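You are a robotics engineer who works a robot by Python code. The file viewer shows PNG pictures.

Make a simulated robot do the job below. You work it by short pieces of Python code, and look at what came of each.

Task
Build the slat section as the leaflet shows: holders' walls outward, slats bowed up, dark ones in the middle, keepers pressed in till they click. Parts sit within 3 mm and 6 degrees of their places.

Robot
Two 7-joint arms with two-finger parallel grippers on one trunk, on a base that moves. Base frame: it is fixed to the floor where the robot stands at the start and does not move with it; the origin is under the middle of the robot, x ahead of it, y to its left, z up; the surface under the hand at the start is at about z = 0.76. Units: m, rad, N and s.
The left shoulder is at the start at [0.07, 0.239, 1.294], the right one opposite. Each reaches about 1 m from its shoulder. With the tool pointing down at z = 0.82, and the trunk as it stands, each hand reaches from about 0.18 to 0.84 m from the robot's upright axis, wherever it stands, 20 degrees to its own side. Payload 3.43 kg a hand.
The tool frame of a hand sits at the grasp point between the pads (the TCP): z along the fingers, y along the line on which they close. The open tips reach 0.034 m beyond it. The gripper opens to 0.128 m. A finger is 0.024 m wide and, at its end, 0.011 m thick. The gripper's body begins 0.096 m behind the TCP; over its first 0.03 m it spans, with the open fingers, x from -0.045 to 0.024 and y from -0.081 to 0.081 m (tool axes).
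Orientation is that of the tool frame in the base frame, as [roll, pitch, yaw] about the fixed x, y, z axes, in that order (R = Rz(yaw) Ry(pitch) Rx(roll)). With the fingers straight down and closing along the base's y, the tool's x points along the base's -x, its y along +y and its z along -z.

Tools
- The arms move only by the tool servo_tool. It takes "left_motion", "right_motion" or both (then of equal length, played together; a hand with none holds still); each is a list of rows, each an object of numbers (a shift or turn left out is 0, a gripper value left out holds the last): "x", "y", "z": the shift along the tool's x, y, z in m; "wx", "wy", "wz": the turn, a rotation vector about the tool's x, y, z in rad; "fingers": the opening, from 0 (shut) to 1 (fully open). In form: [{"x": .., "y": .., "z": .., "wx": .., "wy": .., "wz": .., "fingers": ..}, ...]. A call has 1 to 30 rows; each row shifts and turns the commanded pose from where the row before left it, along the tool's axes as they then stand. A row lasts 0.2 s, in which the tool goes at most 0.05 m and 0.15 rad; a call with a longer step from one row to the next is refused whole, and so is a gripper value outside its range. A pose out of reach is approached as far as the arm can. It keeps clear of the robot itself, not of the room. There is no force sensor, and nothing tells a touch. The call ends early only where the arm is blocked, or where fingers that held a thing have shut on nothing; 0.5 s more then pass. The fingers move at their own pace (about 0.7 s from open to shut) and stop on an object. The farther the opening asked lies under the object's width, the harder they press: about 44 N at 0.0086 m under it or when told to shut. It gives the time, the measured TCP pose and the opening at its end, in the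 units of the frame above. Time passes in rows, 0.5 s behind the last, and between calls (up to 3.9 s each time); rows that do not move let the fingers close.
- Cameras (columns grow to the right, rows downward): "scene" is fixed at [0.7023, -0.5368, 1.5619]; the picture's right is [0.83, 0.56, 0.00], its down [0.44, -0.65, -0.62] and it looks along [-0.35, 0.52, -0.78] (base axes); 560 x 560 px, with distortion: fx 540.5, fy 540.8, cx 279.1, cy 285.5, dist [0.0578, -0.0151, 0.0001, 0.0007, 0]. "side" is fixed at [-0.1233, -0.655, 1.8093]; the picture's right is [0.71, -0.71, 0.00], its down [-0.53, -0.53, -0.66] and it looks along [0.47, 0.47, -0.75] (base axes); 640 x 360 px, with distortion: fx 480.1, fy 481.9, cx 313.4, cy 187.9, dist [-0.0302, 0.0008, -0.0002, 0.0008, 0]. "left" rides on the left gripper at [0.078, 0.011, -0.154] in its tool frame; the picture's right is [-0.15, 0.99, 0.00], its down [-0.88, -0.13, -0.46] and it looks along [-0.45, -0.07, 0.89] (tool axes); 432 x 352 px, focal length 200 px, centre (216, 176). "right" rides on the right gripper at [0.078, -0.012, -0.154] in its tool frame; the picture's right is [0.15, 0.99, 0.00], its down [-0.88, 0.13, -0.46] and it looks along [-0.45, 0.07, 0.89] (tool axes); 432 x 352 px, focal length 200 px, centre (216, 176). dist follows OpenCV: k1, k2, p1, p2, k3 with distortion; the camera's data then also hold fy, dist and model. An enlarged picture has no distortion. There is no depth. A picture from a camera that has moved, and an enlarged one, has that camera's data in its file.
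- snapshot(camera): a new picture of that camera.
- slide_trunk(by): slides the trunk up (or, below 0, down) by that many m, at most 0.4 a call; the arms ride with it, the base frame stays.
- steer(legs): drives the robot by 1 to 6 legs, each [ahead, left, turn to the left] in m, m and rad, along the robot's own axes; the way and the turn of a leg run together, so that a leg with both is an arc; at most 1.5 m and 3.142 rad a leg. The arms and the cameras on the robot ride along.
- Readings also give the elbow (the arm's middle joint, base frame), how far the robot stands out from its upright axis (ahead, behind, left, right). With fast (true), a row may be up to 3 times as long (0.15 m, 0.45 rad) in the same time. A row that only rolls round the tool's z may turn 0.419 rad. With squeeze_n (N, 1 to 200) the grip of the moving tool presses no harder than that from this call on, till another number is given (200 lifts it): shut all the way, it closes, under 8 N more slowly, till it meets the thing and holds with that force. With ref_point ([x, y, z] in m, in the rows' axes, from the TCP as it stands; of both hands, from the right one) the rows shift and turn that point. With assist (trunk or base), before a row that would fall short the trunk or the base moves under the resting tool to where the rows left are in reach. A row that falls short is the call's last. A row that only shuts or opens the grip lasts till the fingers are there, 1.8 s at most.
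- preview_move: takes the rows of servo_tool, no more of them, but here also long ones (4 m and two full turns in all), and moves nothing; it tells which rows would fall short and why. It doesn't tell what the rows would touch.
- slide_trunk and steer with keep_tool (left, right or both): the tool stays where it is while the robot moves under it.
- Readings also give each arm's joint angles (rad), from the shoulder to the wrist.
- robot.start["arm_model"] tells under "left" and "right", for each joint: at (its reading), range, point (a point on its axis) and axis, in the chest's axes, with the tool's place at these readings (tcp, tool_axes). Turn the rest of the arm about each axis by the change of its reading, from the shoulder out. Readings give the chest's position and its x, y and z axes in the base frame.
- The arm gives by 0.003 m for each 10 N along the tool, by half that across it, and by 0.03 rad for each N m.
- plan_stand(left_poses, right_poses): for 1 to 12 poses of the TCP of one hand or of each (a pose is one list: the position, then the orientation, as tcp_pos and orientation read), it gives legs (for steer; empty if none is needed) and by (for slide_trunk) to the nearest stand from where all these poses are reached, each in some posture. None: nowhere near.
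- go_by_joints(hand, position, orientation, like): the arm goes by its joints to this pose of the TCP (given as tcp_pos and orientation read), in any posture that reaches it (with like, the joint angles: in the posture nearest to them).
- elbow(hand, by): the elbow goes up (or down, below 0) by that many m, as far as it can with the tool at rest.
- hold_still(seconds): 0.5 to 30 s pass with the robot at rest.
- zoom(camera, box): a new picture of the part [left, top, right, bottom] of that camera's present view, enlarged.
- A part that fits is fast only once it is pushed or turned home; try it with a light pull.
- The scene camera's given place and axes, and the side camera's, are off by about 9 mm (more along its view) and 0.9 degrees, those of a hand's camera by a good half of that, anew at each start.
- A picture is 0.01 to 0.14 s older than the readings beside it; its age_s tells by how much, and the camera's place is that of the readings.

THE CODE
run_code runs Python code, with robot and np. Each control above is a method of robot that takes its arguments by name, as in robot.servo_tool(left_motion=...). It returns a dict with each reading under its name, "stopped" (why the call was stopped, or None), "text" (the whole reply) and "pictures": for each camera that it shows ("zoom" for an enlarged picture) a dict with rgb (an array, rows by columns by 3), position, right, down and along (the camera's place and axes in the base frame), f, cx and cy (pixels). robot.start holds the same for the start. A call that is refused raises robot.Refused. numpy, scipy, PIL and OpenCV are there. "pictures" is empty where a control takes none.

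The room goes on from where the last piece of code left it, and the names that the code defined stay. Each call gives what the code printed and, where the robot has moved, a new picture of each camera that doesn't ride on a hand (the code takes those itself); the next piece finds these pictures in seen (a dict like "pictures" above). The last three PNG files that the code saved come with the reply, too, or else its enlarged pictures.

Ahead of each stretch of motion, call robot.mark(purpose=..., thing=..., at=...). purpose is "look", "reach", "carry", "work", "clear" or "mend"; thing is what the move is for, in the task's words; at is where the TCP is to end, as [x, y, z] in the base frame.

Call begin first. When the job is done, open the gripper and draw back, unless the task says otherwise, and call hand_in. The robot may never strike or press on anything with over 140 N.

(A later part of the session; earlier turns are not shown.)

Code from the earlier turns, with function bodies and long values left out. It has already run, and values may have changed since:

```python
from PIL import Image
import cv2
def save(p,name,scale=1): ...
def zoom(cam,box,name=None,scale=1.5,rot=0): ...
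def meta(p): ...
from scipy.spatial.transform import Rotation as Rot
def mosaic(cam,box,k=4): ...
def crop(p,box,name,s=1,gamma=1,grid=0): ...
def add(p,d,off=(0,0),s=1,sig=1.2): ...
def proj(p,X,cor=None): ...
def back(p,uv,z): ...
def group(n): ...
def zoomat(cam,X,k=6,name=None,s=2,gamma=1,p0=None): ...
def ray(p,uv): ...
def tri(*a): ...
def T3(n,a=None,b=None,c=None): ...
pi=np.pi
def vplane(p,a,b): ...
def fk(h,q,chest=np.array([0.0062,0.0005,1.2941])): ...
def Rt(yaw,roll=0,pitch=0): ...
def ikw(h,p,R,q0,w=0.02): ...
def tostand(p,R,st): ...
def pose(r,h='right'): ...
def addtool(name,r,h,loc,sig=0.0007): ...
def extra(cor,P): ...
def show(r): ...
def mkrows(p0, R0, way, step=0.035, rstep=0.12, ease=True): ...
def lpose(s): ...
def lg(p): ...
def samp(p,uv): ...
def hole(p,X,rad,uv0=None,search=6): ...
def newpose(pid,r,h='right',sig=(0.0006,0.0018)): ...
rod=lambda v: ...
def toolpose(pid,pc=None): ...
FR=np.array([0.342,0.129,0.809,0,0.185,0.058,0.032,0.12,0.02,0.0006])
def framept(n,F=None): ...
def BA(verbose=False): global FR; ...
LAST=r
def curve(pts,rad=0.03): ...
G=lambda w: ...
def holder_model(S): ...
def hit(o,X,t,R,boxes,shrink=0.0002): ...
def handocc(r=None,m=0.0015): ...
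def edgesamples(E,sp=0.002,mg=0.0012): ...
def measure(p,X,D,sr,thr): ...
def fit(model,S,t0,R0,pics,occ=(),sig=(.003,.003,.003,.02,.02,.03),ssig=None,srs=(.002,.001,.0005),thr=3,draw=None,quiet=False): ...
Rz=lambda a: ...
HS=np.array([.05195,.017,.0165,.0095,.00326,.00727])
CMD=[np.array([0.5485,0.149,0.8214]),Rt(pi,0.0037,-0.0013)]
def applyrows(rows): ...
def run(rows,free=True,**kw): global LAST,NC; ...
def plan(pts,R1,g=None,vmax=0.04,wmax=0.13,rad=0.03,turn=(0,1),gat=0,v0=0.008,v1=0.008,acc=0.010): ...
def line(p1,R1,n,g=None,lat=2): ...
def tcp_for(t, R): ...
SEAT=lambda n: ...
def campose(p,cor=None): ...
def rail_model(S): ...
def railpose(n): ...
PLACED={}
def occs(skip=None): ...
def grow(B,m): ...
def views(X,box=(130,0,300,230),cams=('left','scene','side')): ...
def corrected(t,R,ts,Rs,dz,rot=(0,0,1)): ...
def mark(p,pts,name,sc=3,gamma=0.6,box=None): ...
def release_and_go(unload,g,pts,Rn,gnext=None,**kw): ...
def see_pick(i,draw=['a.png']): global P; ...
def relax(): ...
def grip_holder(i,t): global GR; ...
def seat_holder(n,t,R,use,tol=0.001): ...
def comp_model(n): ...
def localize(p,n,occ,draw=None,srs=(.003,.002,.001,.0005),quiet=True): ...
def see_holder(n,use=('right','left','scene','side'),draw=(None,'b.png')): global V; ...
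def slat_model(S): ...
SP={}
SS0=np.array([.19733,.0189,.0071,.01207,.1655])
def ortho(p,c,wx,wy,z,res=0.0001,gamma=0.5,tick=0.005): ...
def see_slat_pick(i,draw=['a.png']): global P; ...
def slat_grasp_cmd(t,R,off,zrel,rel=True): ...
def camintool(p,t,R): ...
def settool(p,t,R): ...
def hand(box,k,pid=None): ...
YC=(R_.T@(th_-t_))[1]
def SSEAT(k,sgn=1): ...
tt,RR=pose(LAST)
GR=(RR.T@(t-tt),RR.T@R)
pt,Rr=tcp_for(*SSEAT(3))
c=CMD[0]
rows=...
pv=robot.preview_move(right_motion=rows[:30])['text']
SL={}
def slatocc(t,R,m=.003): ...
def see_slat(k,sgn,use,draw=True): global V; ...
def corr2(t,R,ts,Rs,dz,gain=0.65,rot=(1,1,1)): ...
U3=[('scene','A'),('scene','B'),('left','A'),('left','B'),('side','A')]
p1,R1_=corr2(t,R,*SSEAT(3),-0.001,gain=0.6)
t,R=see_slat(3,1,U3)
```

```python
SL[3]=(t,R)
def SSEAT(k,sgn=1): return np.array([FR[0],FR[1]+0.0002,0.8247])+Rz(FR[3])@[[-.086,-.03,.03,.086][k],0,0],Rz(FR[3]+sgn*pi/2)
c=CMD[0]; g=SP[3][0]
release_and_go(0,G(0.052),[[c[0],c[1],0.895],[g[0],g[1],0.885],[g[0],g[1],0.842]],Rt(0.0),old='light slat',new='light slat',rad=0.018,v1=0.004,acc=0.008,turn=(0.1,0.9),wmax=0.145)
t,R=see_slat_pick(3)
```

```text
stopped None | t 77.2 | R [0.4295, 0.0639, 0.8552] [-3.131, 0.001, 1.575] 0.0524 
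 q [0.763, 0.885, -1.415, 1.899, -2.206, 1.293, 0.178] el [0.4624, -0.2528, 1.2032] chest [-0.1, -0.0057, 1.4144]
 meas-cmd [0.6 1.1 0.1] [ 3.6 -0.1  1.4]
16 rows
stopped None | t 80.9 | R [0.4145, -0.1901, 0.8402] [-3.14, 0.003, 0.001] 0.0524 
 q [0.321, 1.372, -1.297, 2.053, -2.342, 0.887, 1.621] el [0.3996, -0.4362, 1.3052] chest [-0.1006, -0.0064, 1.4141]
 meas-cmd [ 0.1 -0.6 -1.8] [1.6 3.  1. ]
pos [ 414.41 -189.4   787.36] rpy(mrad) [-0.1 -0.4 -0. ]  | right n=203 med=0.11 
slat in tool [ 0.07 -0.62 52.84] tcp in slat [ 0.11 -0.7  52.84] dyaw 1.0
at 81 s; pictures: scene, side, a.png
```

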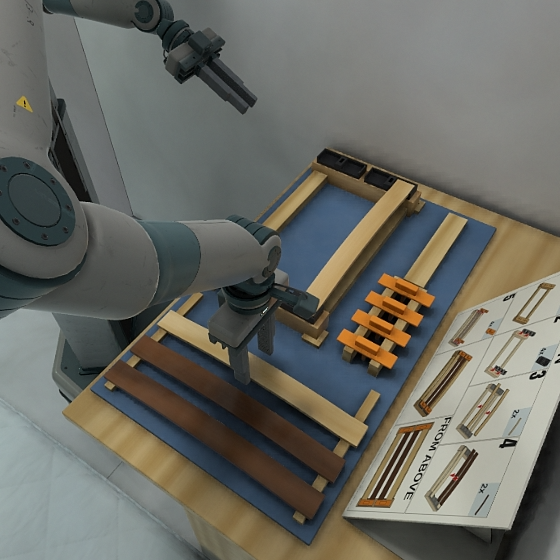

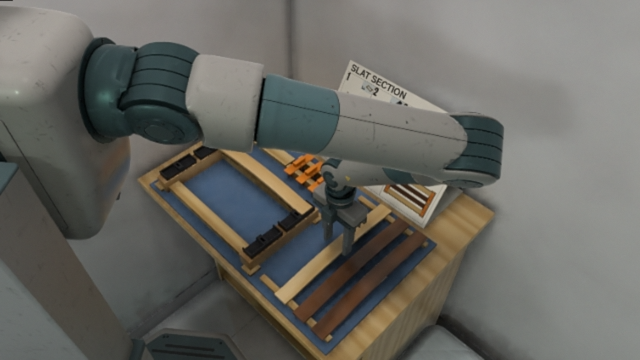

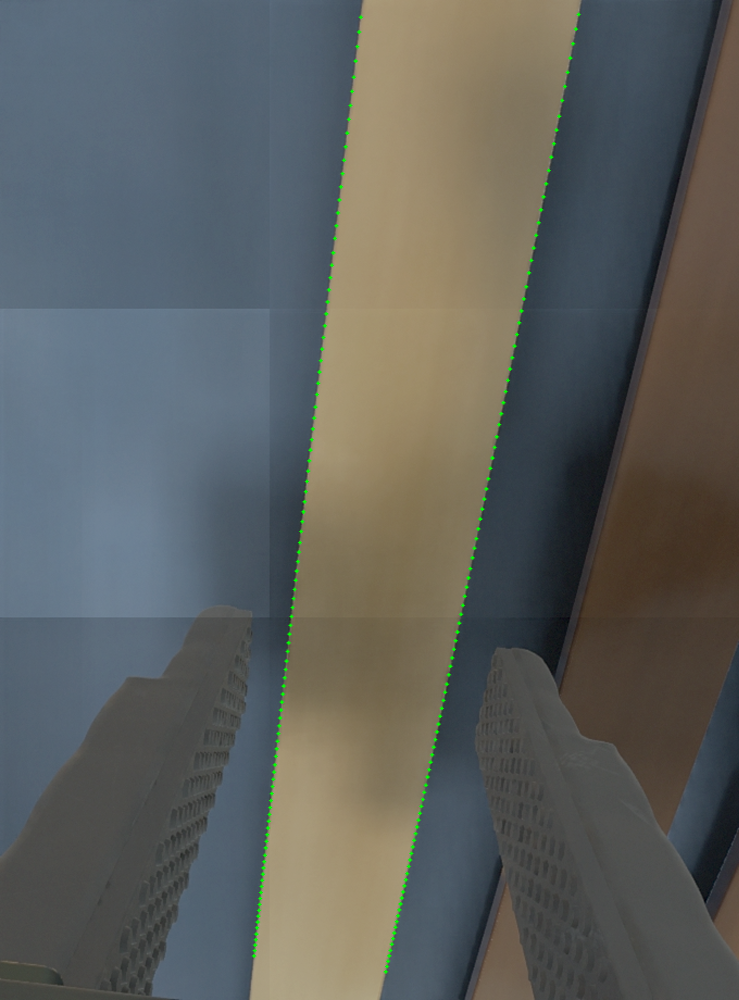

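```python
def fetch_slat(i,k,t,R,use):
    global GR
    tt,RR=pose(LAST); d=t+R@[0,0,0.034]-RR@[0,YC,0]-tt; d[:2]*=0.6; p1=CMD[0]+d+relax(); p1[2]=0.8215
    run(line(p1,CMD[1],3,lat=3),free=False)
    if LAST['right_tcp_pos'][2]>0.825: return None,None
    run([{'fingers':0.0}],free=False); t,R=see_slat_pick(i,None)
    if not 0.036<LAST['right_grip_width']<0.039: return None,None
    tt,RR=pose(LAST); GR=(RR.T@(t-tt),RR.T@R)
    pt,Rr=tcp_for(*SSEAT(k)); c=CMD[0]; Rr=Rz(0.002)@Rr
    robot.mark(purpose='carry',thing='light slat' if i>2 else 'dark slat',at=pt.tolist())
    rows=plan([[c[0],c[1],0.90],[pt[0],pt[1],0.90],pt+[0,0,0.018]],Rr,turn=(0.12,0.9),rad=0.025,v0=0.005,v1=0.003,acc=0.008,wmax=0.125)
    pv=robot.preview_move(right_motion=rows[:30])['text']; print(len(rows),pv)
    if pv.startswith('every'):
        run(rows); return see_slat(k,1,use)
U0=[('left','A'),('left','B'),('side','A'),('side','B')]
t,R=fetch_slat(3,0,t,R,U0)
```

```text
stopped None | t 81.8 | R [0.4138, -0.1884, 0.8218] [-3.14, 0.002, 0.0] 0.0524 
 q [0.307, 1.337, -1.3, 2.004, -2.36, 0.869, 1.616] el [0.4028, -0.4309, 1.2934] chest [-0.1006, -0.0064, 1.4141]
 meas-cmd [-0.6  1.4  0.3] [ 1.4  1.5 -0.2]
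stopped None | t 82.8 | R [0.4156, -0.1896, 0.8212] [-3.14, 0.002, 0.0] 0.0374 
 q [0.307, 1.337, -1.3, 2.002, -2.356, 0.867, 1.613] el [0.4028, -0.4309, 1.2934] chest [-0.1007, -0.0064, 1.4141]
 meas-cmd [ 1.2  0.2 -0.3] [ 1.4  1.5 -0.2]
pos [ 414.44 -188.73  788.16] rpy(mrad) [-0.1 -0.8 -1.9]  | right n=155 med=0.20 
slat in tool [-1.09 -0.82 33.04] tcp in slat [ 1.18 -0.87 33.04] dyaw 1.9
20 every row is in reach
stopped None | t 87.9 | R [0.2579, 0.1304, 0.876] [-3.135, -0.003, 1.573] 0.0374 
 q [0.712, 0.611, -1.492, 2.129, -2.384, 1.569, 0.604] el [0.4304, -0.1606, 1.1352] chest [-0.1011, -0.0058, 1.4145]
 meas-cmd [ 0.8 -0.3  0.3] [ 5.7  5.  -1.3]
left A [0.1 1.  0.2] left B [-1.   0.7  0.2] side A [0.1 0.1 0. ] side B [-0.1  0.2  0. ] 
pos [256.75 131.63 842.52] rpy(mrad) [  -4.4   -3.9 1571.2]  | left n=169 med=0.49 | left n=163 med=0.35 | side n=253 med=0.22 | side n=52 med=0.16 
ERR [ 0.53  2.14 17.82] [ 3.9 -4.4  0.9] ends [array([ 0.7,  2.1, 17. ]), array([ 0.4,  2.1, 18.6])]
at 88 s; pictures: scene, side, a.png, b.png
```

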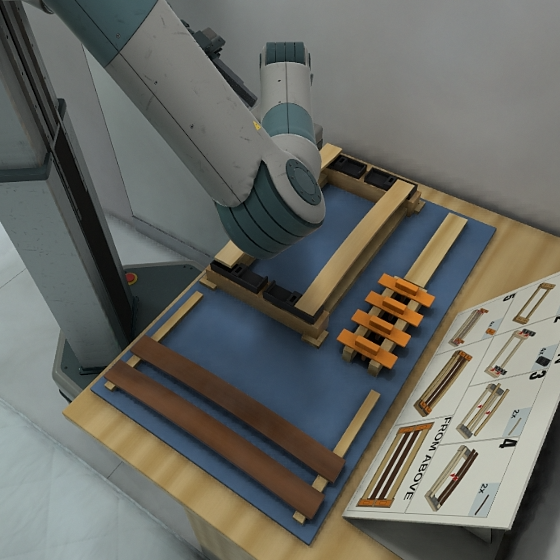

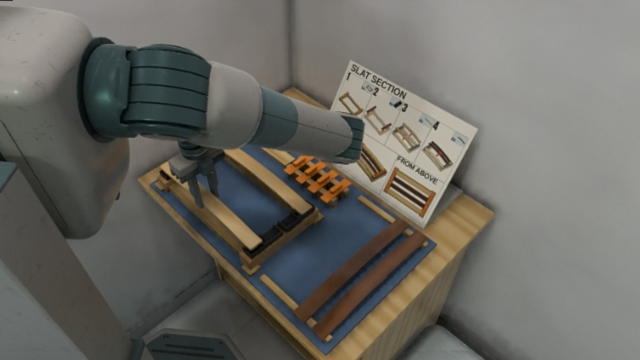

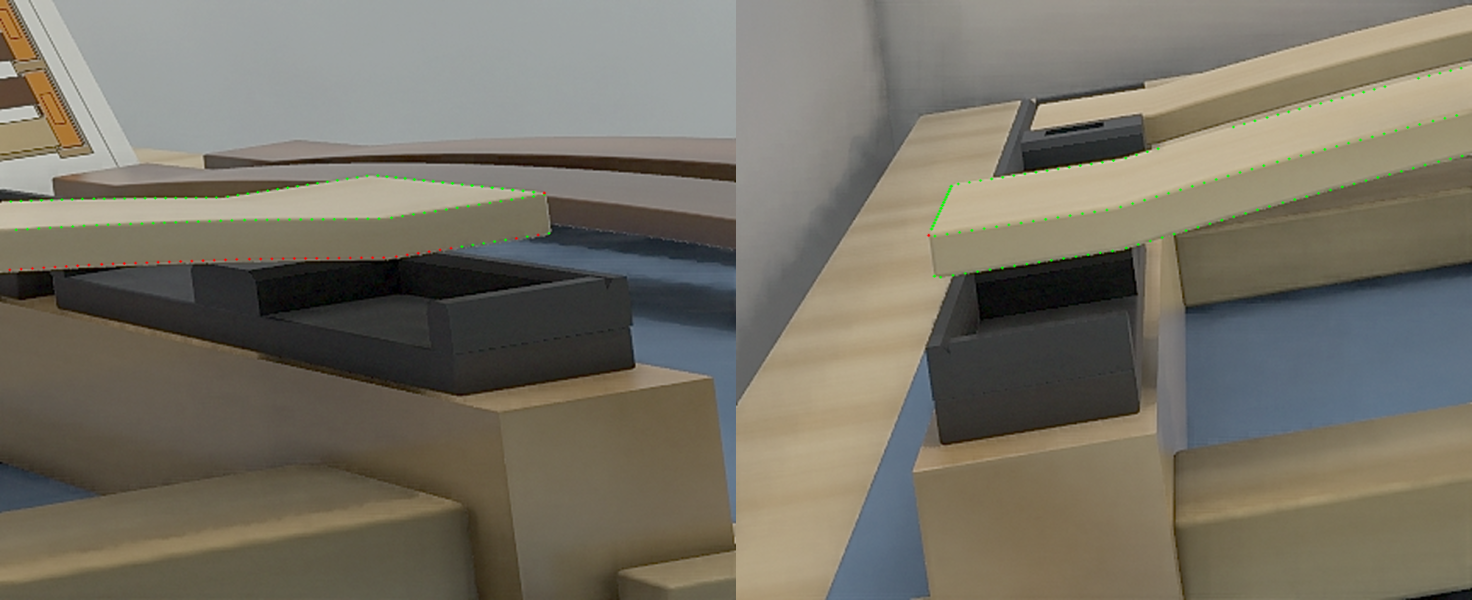

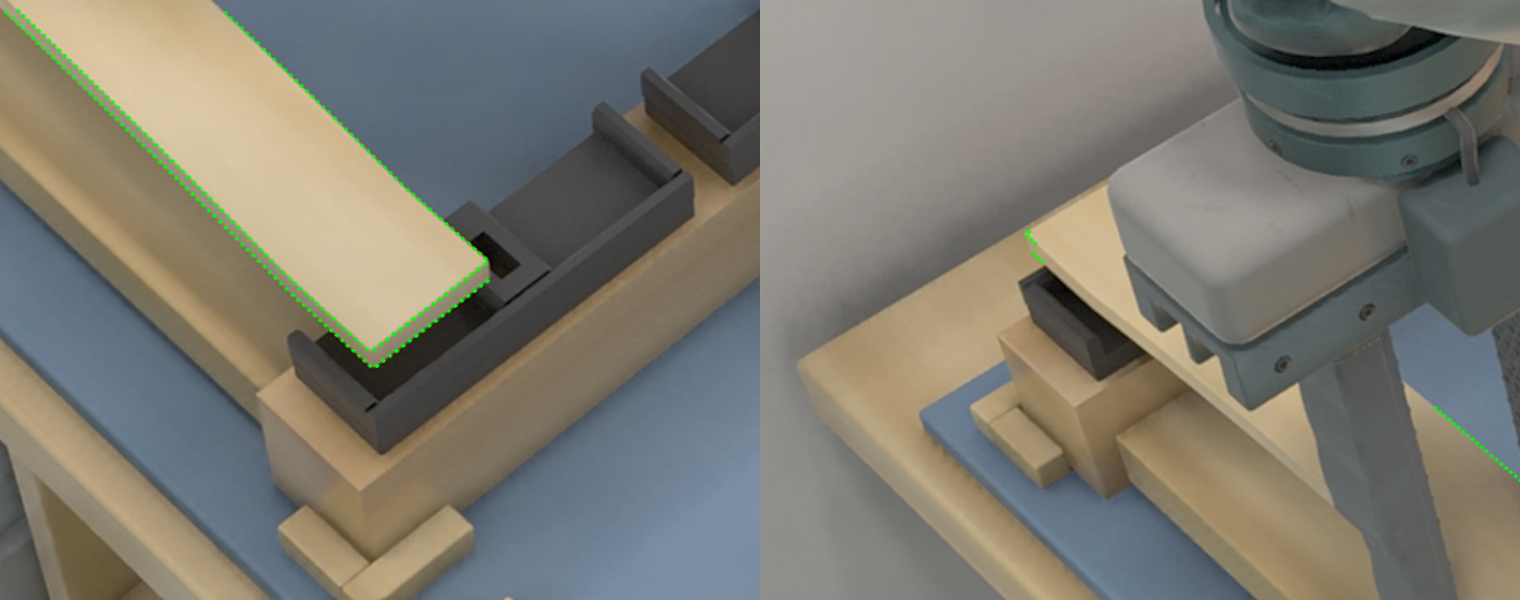

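```python
def seat_slat(k,t,R,use,first=True):
    ts,Rs=SSEAT(k)
    if first:
        p1,R1_=corr2(t,R,ts,Rs,0.011); run(line(p1,R1_,2,lat=1),free=False); t,R=see_slat(k,1,use)
    e=max(np.abs((t-ts+(R-Rs)@[a,0,0])[:2]).max() for a in(-.197,.197))
    if e<0.0015:
        p1,R1_=corr2(t,R,ts,Rs,-0.0008,gain=0.6); run(line(p1,R1_,5,lat=5),free=False); t,R=see_slat(k,1,use)
    return t,R
t,R=seat_slat(0,t,R,[('left','A'),('left','B'),('side','A'),('scene','B')])
```

```text
stopped None | t 88.6 | R [0.2583, 0.1296, 0.8701] [-3.139, 0.004, 1.575] 0.0374 
 q [0.705, 0.606, -1.499, 2.112, -2.393, 1.566, 0.599] el [0.4285, -0.1606, 1.1322] chest [-0.1011, -0.0058, 1.4145]
 meas-cmd [1.3 0.3 1.1] [ 0.5 -2.7  1.5]
left A [0.1 0.8 0.1] left B [-0.9  0.6  0.2] side A [0.1 0.1 0. ] scene B [-0.3  0.5  0. ] 
pos [257.3  130.17 835.65] rpy(mrad) [  -7.5    3.9 1571.4]  | left n=169 med=0.46 | left n=167 med=0.35 | side n=265 med=0.20 | scene n=116 med=0.27 
ERR [ 1.08  0.68 10.95] [-3.9 -7.5  1. ] ends [array([ 1.3,  0.7, 11.7]), array([ 0.9,  0.7, 10.2])]
stopped None | t 89.9 | R [0.2561, 0.1287, 0.8593] [-3.139, 0.005, 1.574] 0.0374 
 q [0.703, 0.606, -1.52, 2.091, -2.403, 1.534, 0.597] el [0.4267, -0.1589, 1.1293] chest [-0.1014, -0.0059, 1.414]
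 meas-cmd [-0.4 -0.1  2.1] [-2.9 -7.2  1.1]
left A [0.2 0.7 0. ] left B [-1.4  0.7  0.4] side A [0.5 0.1 0. ] scene B [-0.4  0.7  0. ] 
pos [255.62 129.66 824.99] rpy(mrad) [  -7.     1.8 1568.3]  | left n=145 med=0.75 | left n=135 med=0.16 | side n=232 med=0.32 | scene n=109 med=0.34 
ERR [-0.59  0.17  0.29] [-1.8 -7.  -2.1] ends [array([-1. ,  0.2,  0.6]), array([-0.2,  0.2, -0.1])]
at 90 s; pictures: scene, side, a.png, b.png
```

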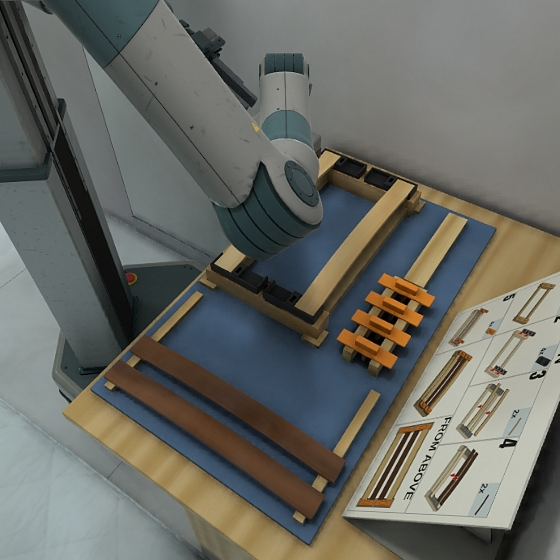

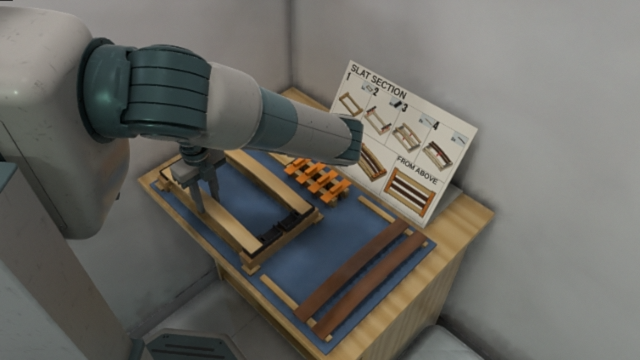

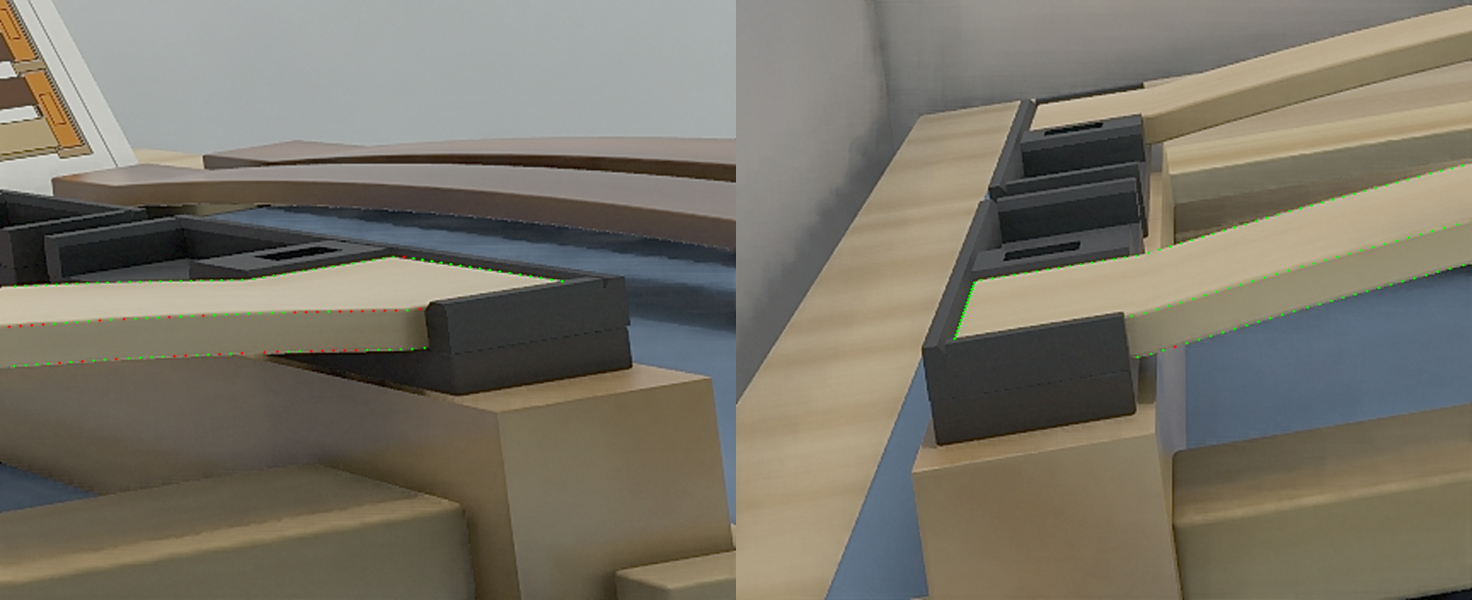

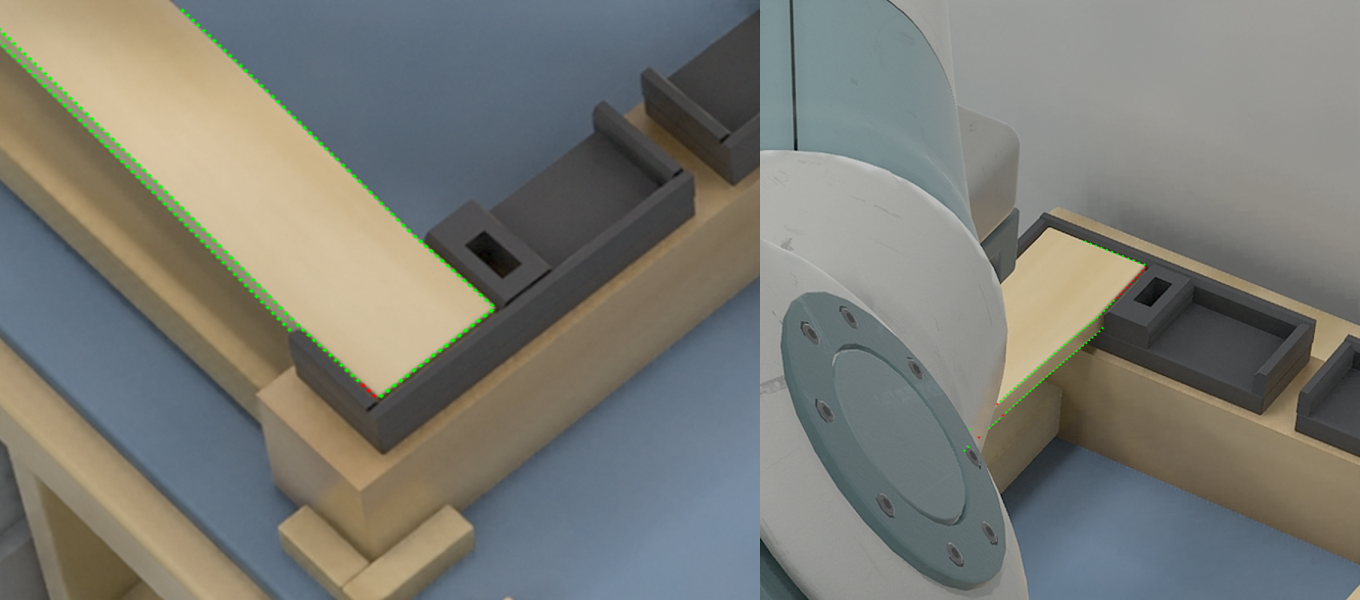

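```python
SL[0]=(t,R)
c=CMD[0]; g=SP[2][0]
release_and_go(0,G(0.047),[[c[0],c[1],0.897],[g[0],g[1],0.887],[g[0],g[1],0.842]],Rt(0.0),old='light slat',new='dark slat',rad=0.018,v1=0.004,acc=0.008,turn=(0.1,0.9),wmax=0.145)
t,R=see_slat_pick(2)
```

```text
stopped None | t 90.5 | R [0.2571, 0.1286, 0.858] [-3.133, 0.004, 1.572] 0.0472 
 q [0.703, 0.606, -1.518, 2.087, -2.4, 1.532, 0.595] el [0.4267, -0.1589, 1.1293] chest [-0.1002, -0.0059, 1.4133]
 meas-cmd [ 0.6 -0.2  0.8] [-1.9 -1.2 -0.9]
18 rows
stopped None | t 95.2 | R [0.4117, -0.2528, 0.8436] [-3.14, 0.006, 0.003] 0.0472 
 q [0.222, 1.482, -1.306, 2.028, -2.353, 0.721, 1.585] el [0.393, -0.4577, 1.3482] chest [-0.1012, -0.0075, 1.4142]
 meas-cmd [-0.3  1.3  1.6] [1.6 6.  3. ]
pos [ 412.1  -252.89  787.79] rpy(mrad) [-0.1 -0.6 -0.8]  | right n=207 med=0.31 
slat in tool [ 0.73  0.18 55.81] tcp in slat [-0.36  0.08 55.81] dyaw 3.8
at 95 s; pictures: scene, side, a.png
```

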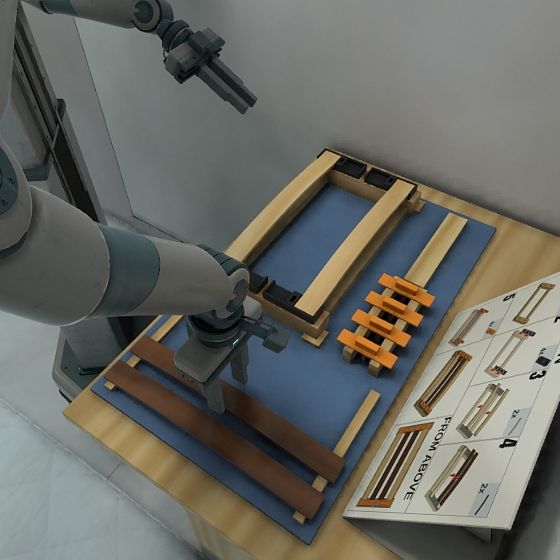

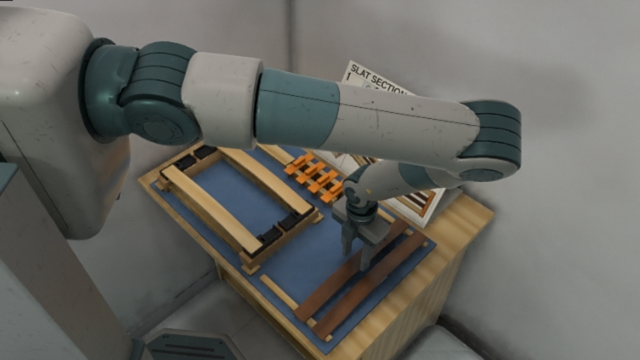

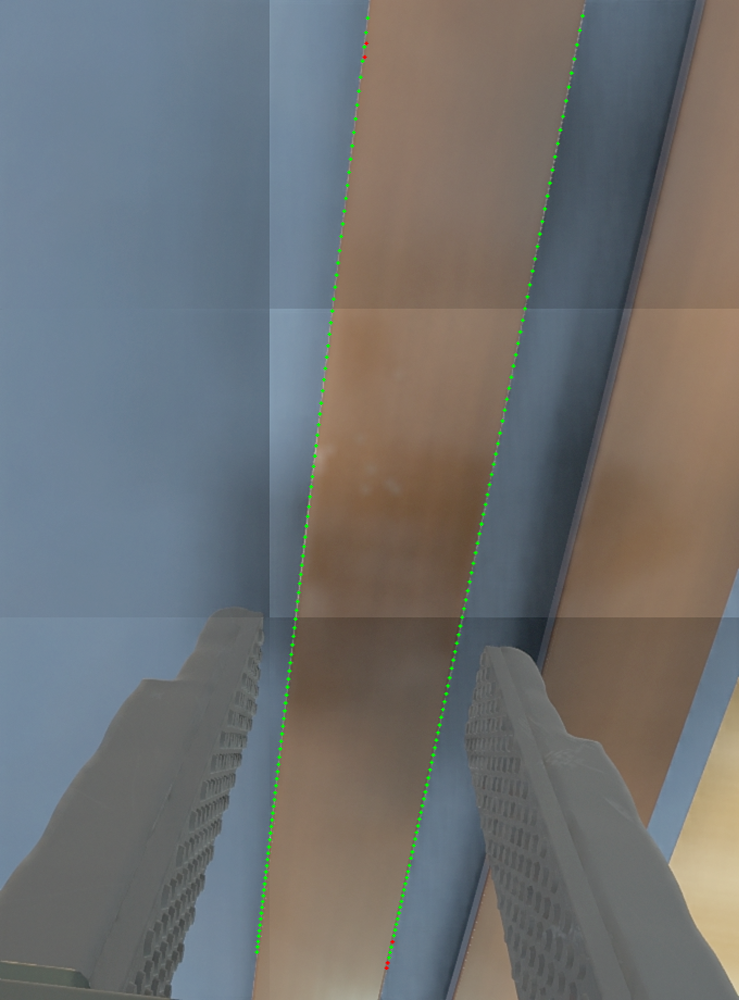

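```python
U2=[('left','A'),('left','B'),('side','A'),('scene','A'),('scene','B')]
t,R=fetch_slat(2,2,t,R,U2)
```

```text
stopped None | t 96.2 | R [0.4117, -0.2526, 0.82] [-3.14, 0.007, 0.003] 0.0472 
 q [0.209, 1.435, -1.309, 1.974, -2.368, 0.707, 1.581] el [0.3923, -0.4525, 1.3305] chest [-0.1012, -0.0075, 1.4142]
 meas-cmd [-0.4  1.4 -1.5] [1.3 6.1 2.5]
stopped None | t 97.1 | R [0.4118, -0.2528, 0.8201] [-3.14, 0.004, 0.003] 0.0375 
 q [0.208, 1.436, -1.307, 1.976, -2.374, 0.707, 1.588] el [0.3923, -0.4525, 1.3305] chest [-0.1011, -0.0075, 1.4141]
 meas-cmd [-0.3  1.2 -1.4] [1.3 3.1 2.5]
pos [ 412.08 -251.91  786.89] rpy(mrad) [-0.1 -0.4 -0.8]  | right n=162 med=0.32 
slat in tool [ 0.42 -0.83 33.21] tcp in slat [-0.27 -0.89 33.21] dyaw 3.8
20 every row is in reach
stopped None | t 102.3 | R [0.3744, 0.1283, 0.8749] [-3.14, 0.003, 1.57] 0.0375 
 q [0.756, 0.724, -1.37, 1.953, -2.257, 1.463, 0.321] el [0.4545, -0.1932, 1.1699] chest [-0.0999, -0.0046, 1.4126]
 meas-cmd [ 1.3 -0.9 -1. ] [ 1.4 -0.1 -6.1]
left A [0.4 1.3 0.5] left B [-1.   0.7  0.3] side A [ 0.4 -0.  -0. ] scene A [ 0.2 -0.1  0. ] scene B [-0.1  0.6  0. ] 
pos [373.34 129.63 840.96] rpy(mrad) [ -10.4   -0.5 1568. ]  | left n=187 med=0.49 | left n=183 med=0.72 | side n=269 med=0.19 | scene n=252 med=0.36 | scene n=13 med=1.00 
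ERR [ 1.12  0.19 16.26] [  0.5 -10.4  -2.3] ends [array([ 0.7,  0.2, 16.2]), array([ 1.6,  0.2, 16.4])]
at 102 s; pictures: scene, side, a.png, b.png, c.png
```

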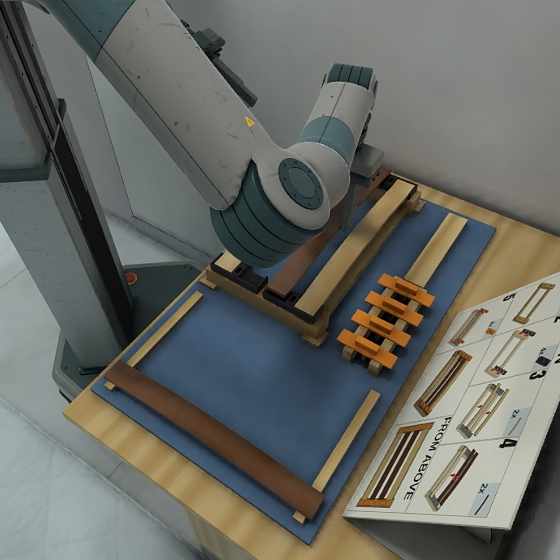

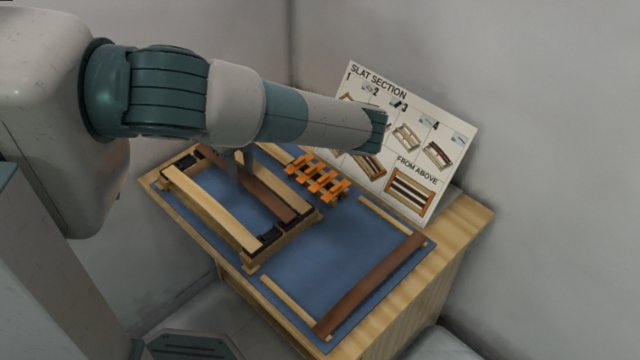

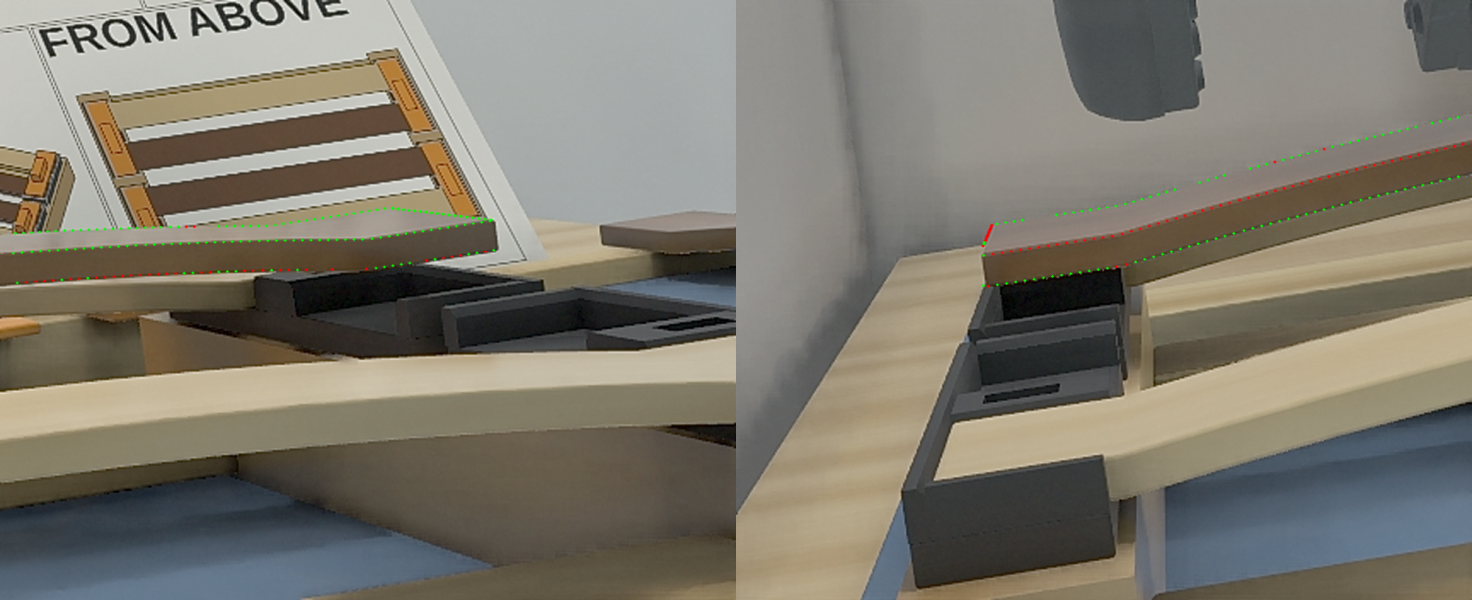

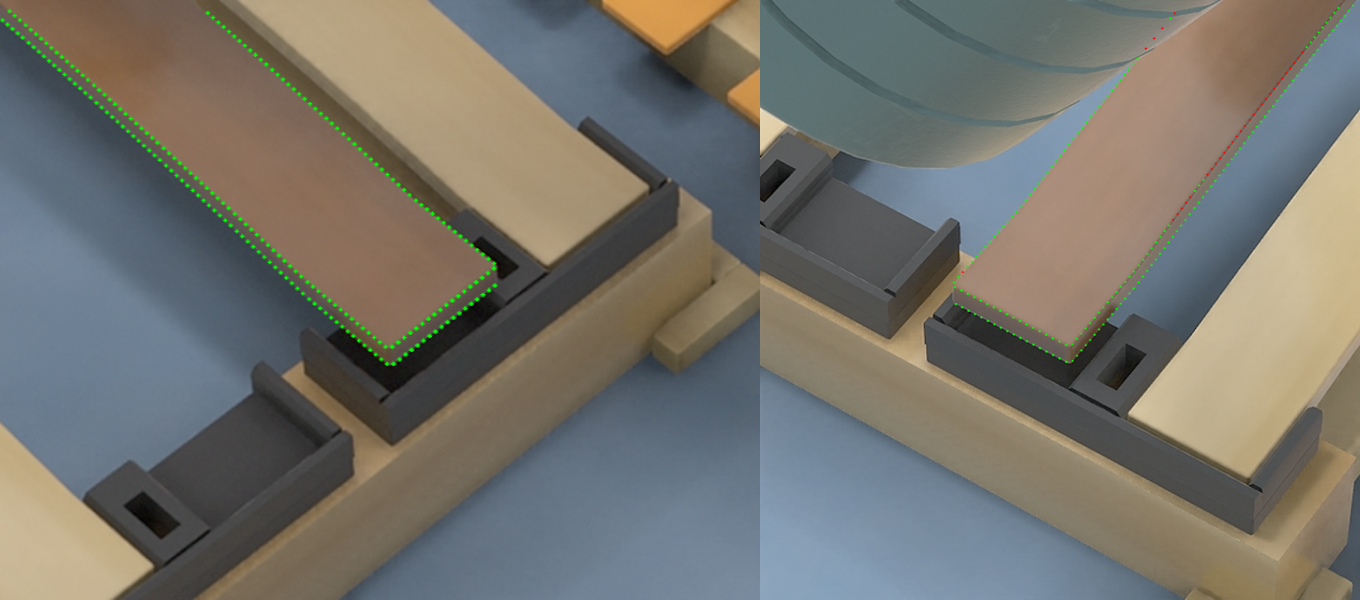

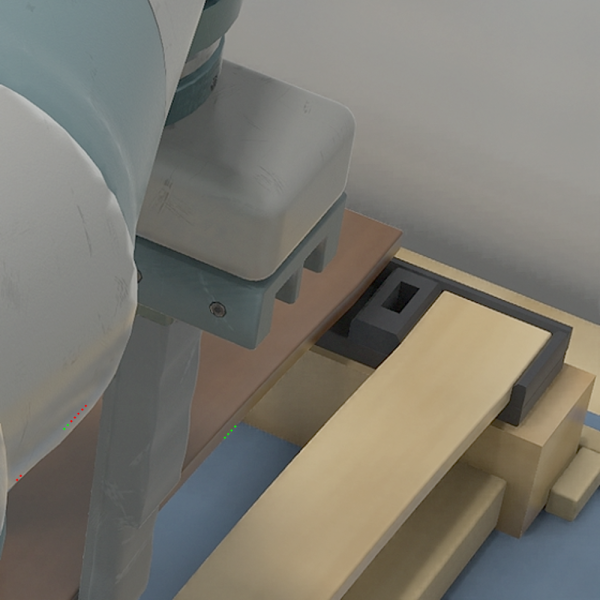

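```python
def handocc(r=None,m=0.0015):
    r=LAST if r is None else r
    t,R=pose(r); w=r['right_grip_width']/2; hy=max(.06,w+.02); B=[((-.028,-hy,-.13),(.026,hy,-.095)),((-.032,-hy-.002,-.2),(.03,hy+.002,-.115))]
    for s in(-1,1):
        for th,z0,z1,hw in((.013,-.002,.034,.012),(.02,-.1,.002,.014)):
            ys=sorted([s*(w-0.0003),s*(w+th+m)]); B.append(((-hw-m,ys[0],z0),(hw+m,ys[1],z1+m)))
    return (t,R,np.array(B))
t,R=see_slat(2,1,U2)
t,R=seat_slat(2,t,R,U2)
```

```text
left A [0.4 1.3 0.5] left B [-1.   0.7  0.3] side A [ 0.4 -0.  -0. ] scene A [ 0.2 -0.1  0. ] scene B [-0.1  0.5  0. ] 
pos [373.27 129.61 840.96] rpy(mrad) [ -11.2   -0.4 1568.5]  | left n=188 med=0.52 | left n=187 med=0.75 | side n=270 med=0.20 | scene n=253 med=0.35 | scene n=138 med=0.44 
ERR [ 1.06  0.17 16.26] [  0.4 -11.2  -1.9] ends [array([ 0.7,  0.2, 16.2]), array([ 1.4,  0.2, 16.3])]
stopped None | t 103.1 | R [0.3732, 0.1297, 0.87] [-3.137, 0.003, 1.581] 0.0375 
 q [0.75, 0.721, -1.374, 1.943, -2.262, 1.456, 0.312] el [0.4555, -0.1917, 1.1665] chest [-0.0999, -0.0047, 1.4126]
 meas-cmd [ 0.3  0.8 -0.5] [ 1.5 -4.4  4.5]
left A [0.4 1.2 0.5] left B [-1.   0.7  0.3] side A [ 0.4  0.  -0. ] scene A [ 0.2 -0.1  0. ] scene B [-0.1  0.5  0. ] 
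pos [372.23 129.87 836.05] rpy(mrad) [ -10.2    0.4 1573.1]  | left n=194 med=0.48 | left n=186 med=0.73 | side n=276 med=0.19 | scene n=260 med=0.28 | scene n=140 med=0.42 
ERR [ 0.02  0.43 11.35] [ -0.4 -10.2   2.8] ends [array([ 0.6,  0.4, 11.4]), array([-0.5,  0.4, 11.3])]
stopped None | t 104.7 | R [0.3731, 0.1292, 0.8585] [-3.127, 0.003, 1.574] 0.0375 
 q [0.738, 0.716, -1.375, 1.913, -2.264, 1.431, 0.298] el [0.4491, -0.1932, 1.1634] chest [-0.1001, -0.0047, 1.4126]
 meas-cmd [0.  0.5 0.2] [ 1.1 -0.5 -0.8]
left A [0.4 0.8 0.5] left B [-1.1  0.7  0.3] side A [ 0.4  0.  -0. ] scene A [ 0.1 -0.1  0. ] scene B [-0.1  0.6  0. ] 
pos [371.77 129.72 824.83] rpy(mrad) [   1.3    0.6 1571.7]  | left n=158 med=0.29 | left n=160 med=0.50 | side n=247 med=0.19 | scene n=221 med=0.29 | scene n=131 med=0.60 
ERR [-0.45  0.28  0.13] [-0.6  1.3  1.3] ends [array([-0.2,  0.3,  0.2]), array([-0.7,  0.3,  0. ])]
at 105 s; pictures: scene, side, a.png, b.png, c.png
```

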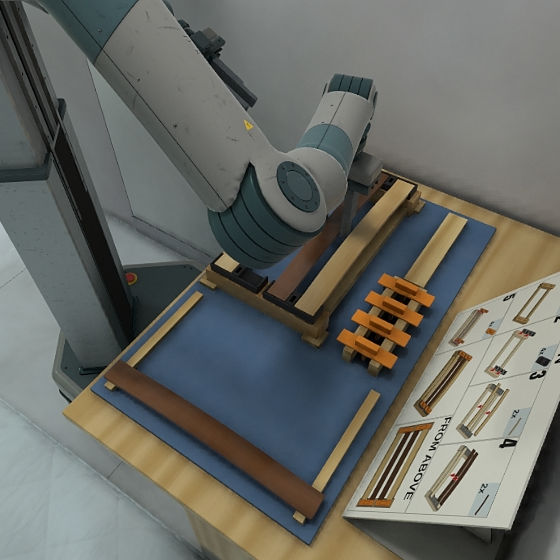

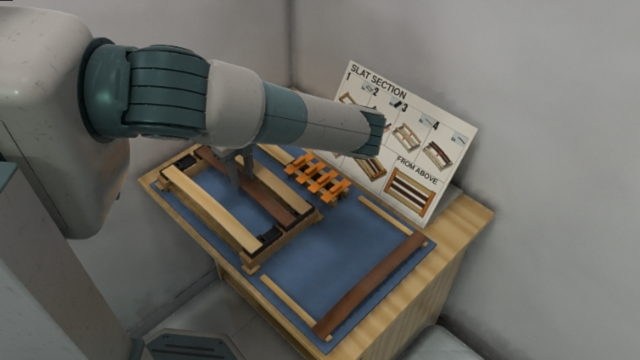

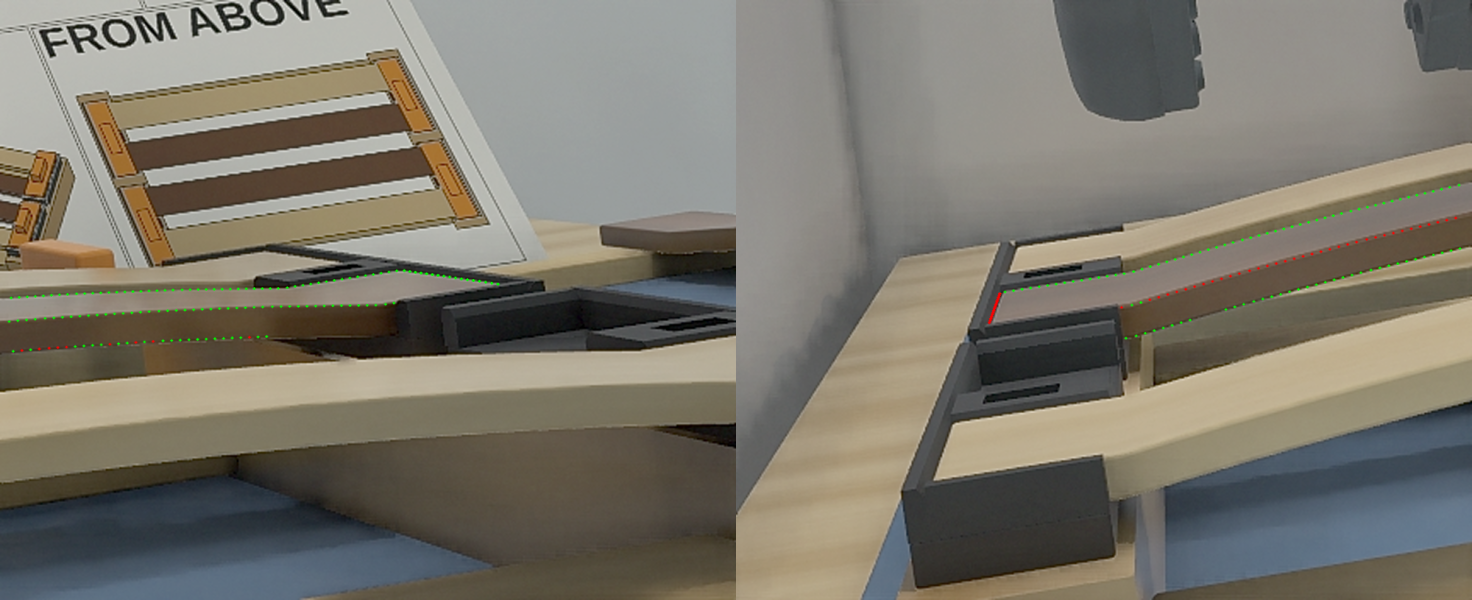

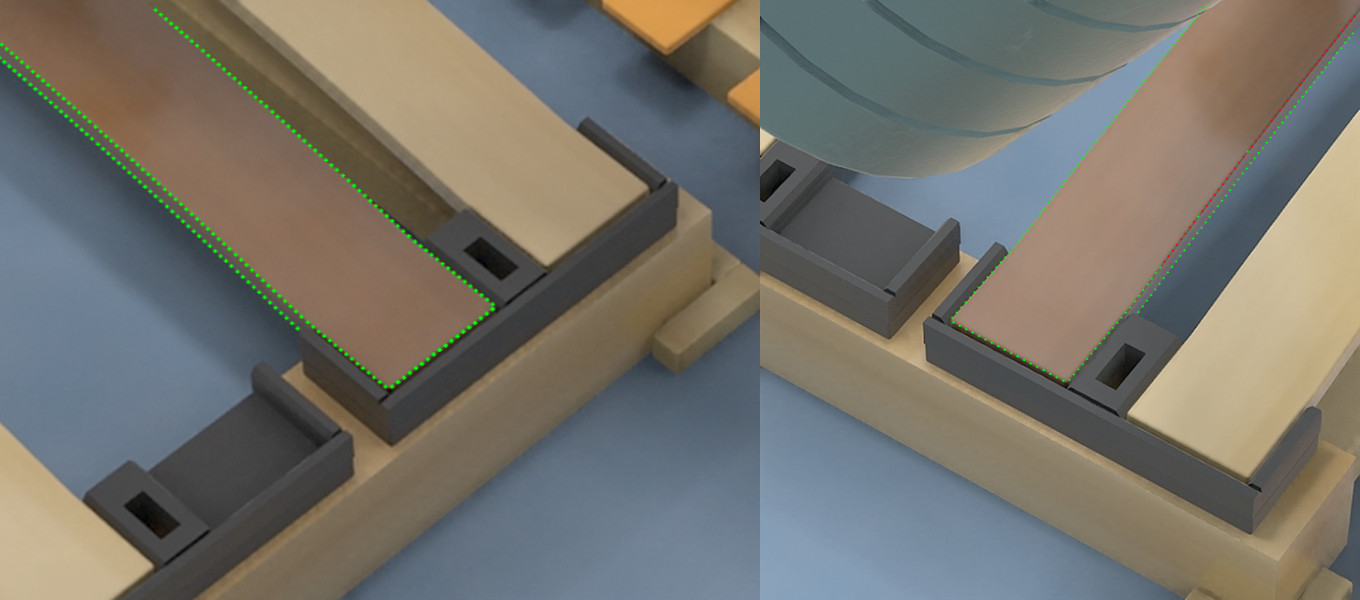

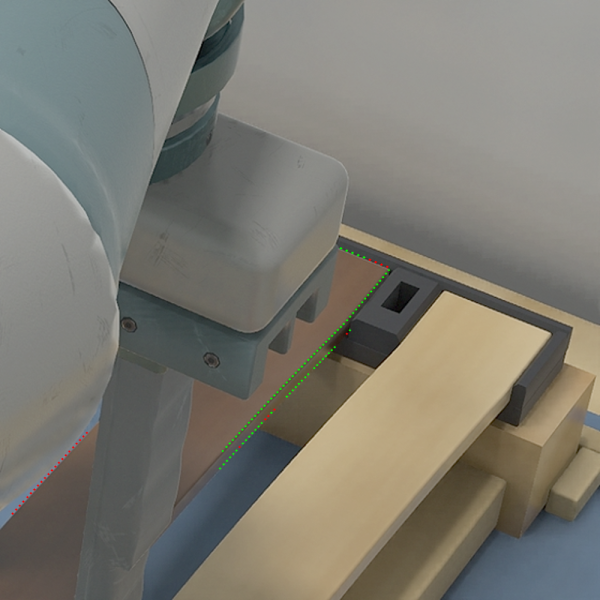

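```python
SL[2]=(t,R)
c=CMD[0]; g=SP[1][0]
release_and_go(0,G(0.0435),[[c[0],c[1],0.897],[g[0],g[1],0.887],[g[0],g[1],0.842]],Rt(0.0),G(0.054),old='dark slat',new='dark slat',rad=0.018,v0=0.004,v1=0.004,acc=0.008,turn=(0.1,0.9),wmax=0.145,gat=0.3)
t,R=see_slat_pick(1)
```

```text
stopped None | t 105.3 | R [0.3726, 0.1284, 0.8575] [-3.127, 0.003, 1.574] 0.0434 
 q [0.737, 0.716, -1.375, 1.911, -2.264, 1.431, 0.298] el [0.4491, -0.1932, 1.1634] chest [-0.0999, -0.0046, 1.4125]
 meas-cmd [-0.5 -0.3 -0.8] [ 1.1 -0.5 -0.8]
19 rows
stopped None | t 110.3 | R [0.413, -0.3123, 0.8428] [3.141, -0.002, -0.003] 0.0543 
 q [0.126, 1.56, -1.319, 1.97, -2.368, 0.552, 1.564] el [0.385, -0.4683, 1.3763] chest [-0.1003, -0.0072, 1.4133]
 meas-cmd [0.9 0.8 0.8] [-0.6 -2.  -3. ]
pos [ 412.16 -311.46  786.89] rpy(mrad) [-0.1 -0.6 -2.9]  | right n=204 med=0.24 
slat in tool [-0.95 -0.87 55.91] tcp in slat [ 0.87 -0.84 55.91] dyaw -0.1
at 110 s; pictures: scene, side, a.png
```

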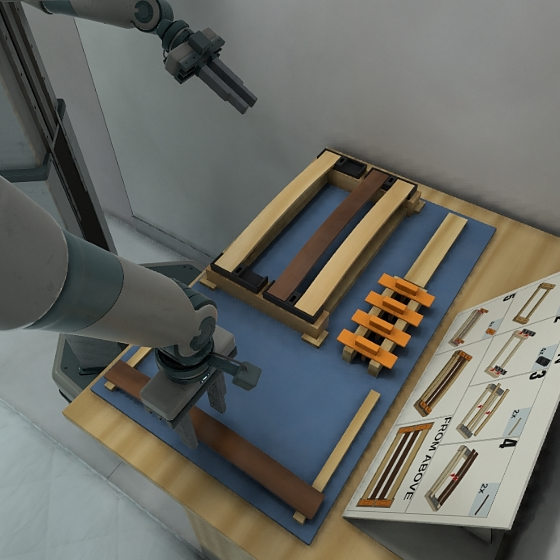

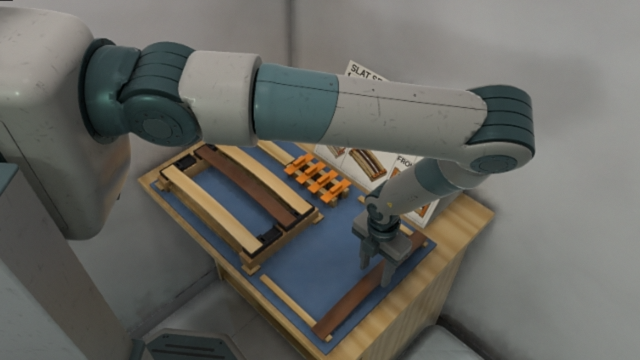

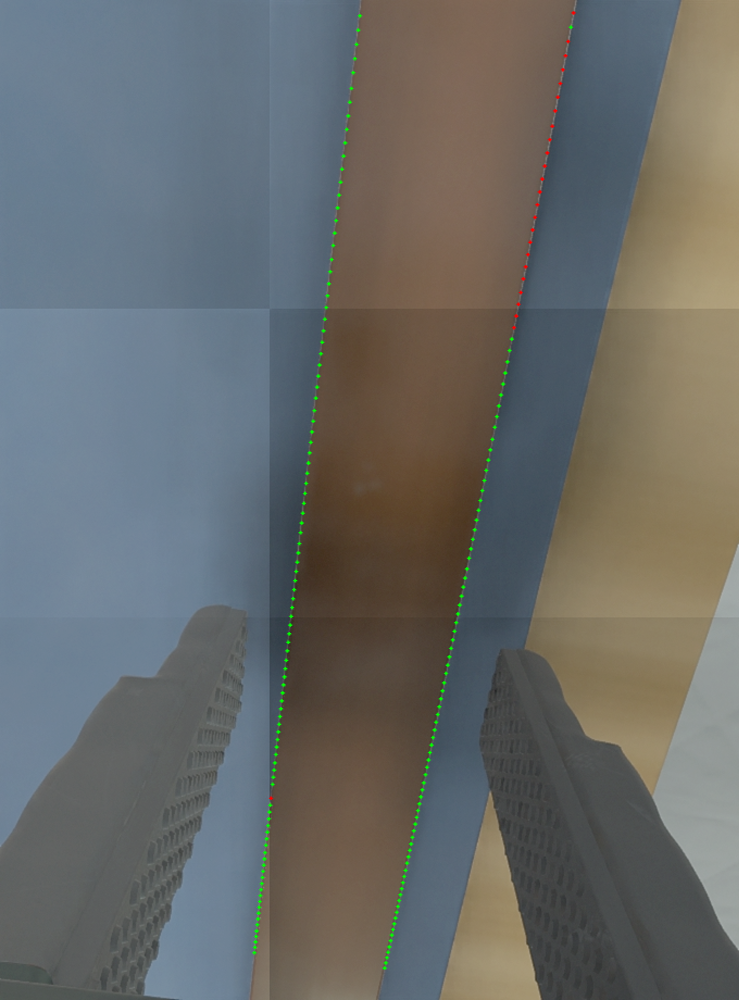

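```python
MS4=mosaic('scene',[325,260,445,380],5)
U1=[('left','A'),('left','B'),('side','A'),('scene','A'),('scene','B')]
t,R=fetch_slat(1,1,t,R,U1)
```

```text
stopped None | t 111.3 | R [0.4135, -0.3133, 0.8223] [3.141, -0.002, -0.003] 0.0543 
 q [0.117, 1.517, -1.321, 1.923, -2.382, 0.543, 1.564] el [0.3844, -0.4654, 1.3583] chest [-0.1002, -0.0072, 1.4133]
 meas-cmd [ 1.5 -0.6  0.8] [-0.5 -1.7 -2.6]
stopped None | t 112.2 | R [0.4124, -0.3134, 0.8225] [-3.141, 0.0, -0.003] 0.0371 
 q [0.117, 1.517, -1.321, 1.923, -2.379, 0.543, 1.56] el [0.3844, -0.4654, 1.3583] chest [-0.1002, -0.0072, 1.4133]
 meas-cmd [ 0.4 -0.7  1. ] [ 0.7  0.3 -2.5]
pos [ 412.14 -312.61  786.78] rpy(mrad) [-0.1 -0.3 -2.9]  | right n=163 med=0.19 
slat in tool [-0.26 -0.77 35.72] tcp in slat [ 0.27 -0.79 35.72] dyaw -0.1
21 every row is in reach
stopped None | t 117.6 | R [0.3117, 0.1297, 0.8781] [-3.141, -0.002, 1.572] 0.0371 
 q [0.693, 0.668, -1.375, 2.066, -2.342, 1.552, 0.452] el [0.437, -0.1834, 1.1447] chest [-0.1006, -0.0058, 1.4133]
 meas-cmd [-1.3 -0.  -0.3] [ 2.3 -0.1 -0.3]
left A [0.2 0.8 0.1] left B [-0.9  0.7  0. ] side A [ 0.3  0.1 -0. ] scene A [ 0.  -0.1 -0. ] scene B [-0.3  0.4  0. ] 
pos [311.82 130.56 843.01] rpy(mrad) [ -12.7   -1.9 1571.2]  | left n=175 med=0.46 | left n=137 med=0.91 | side n=262 med=0.43 | scene n=136 med=0.28 | scene n=168 med=0.36 
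ERR [-0.4   1.09 18.31] [  1.9 -12.7   0.9] ends [array([-0.2,  1.1, 17.9]), array([-0.6,  1.1, 18.7])]
at 118 s; pictures: scene, side, a.png, b.png, c.png
```

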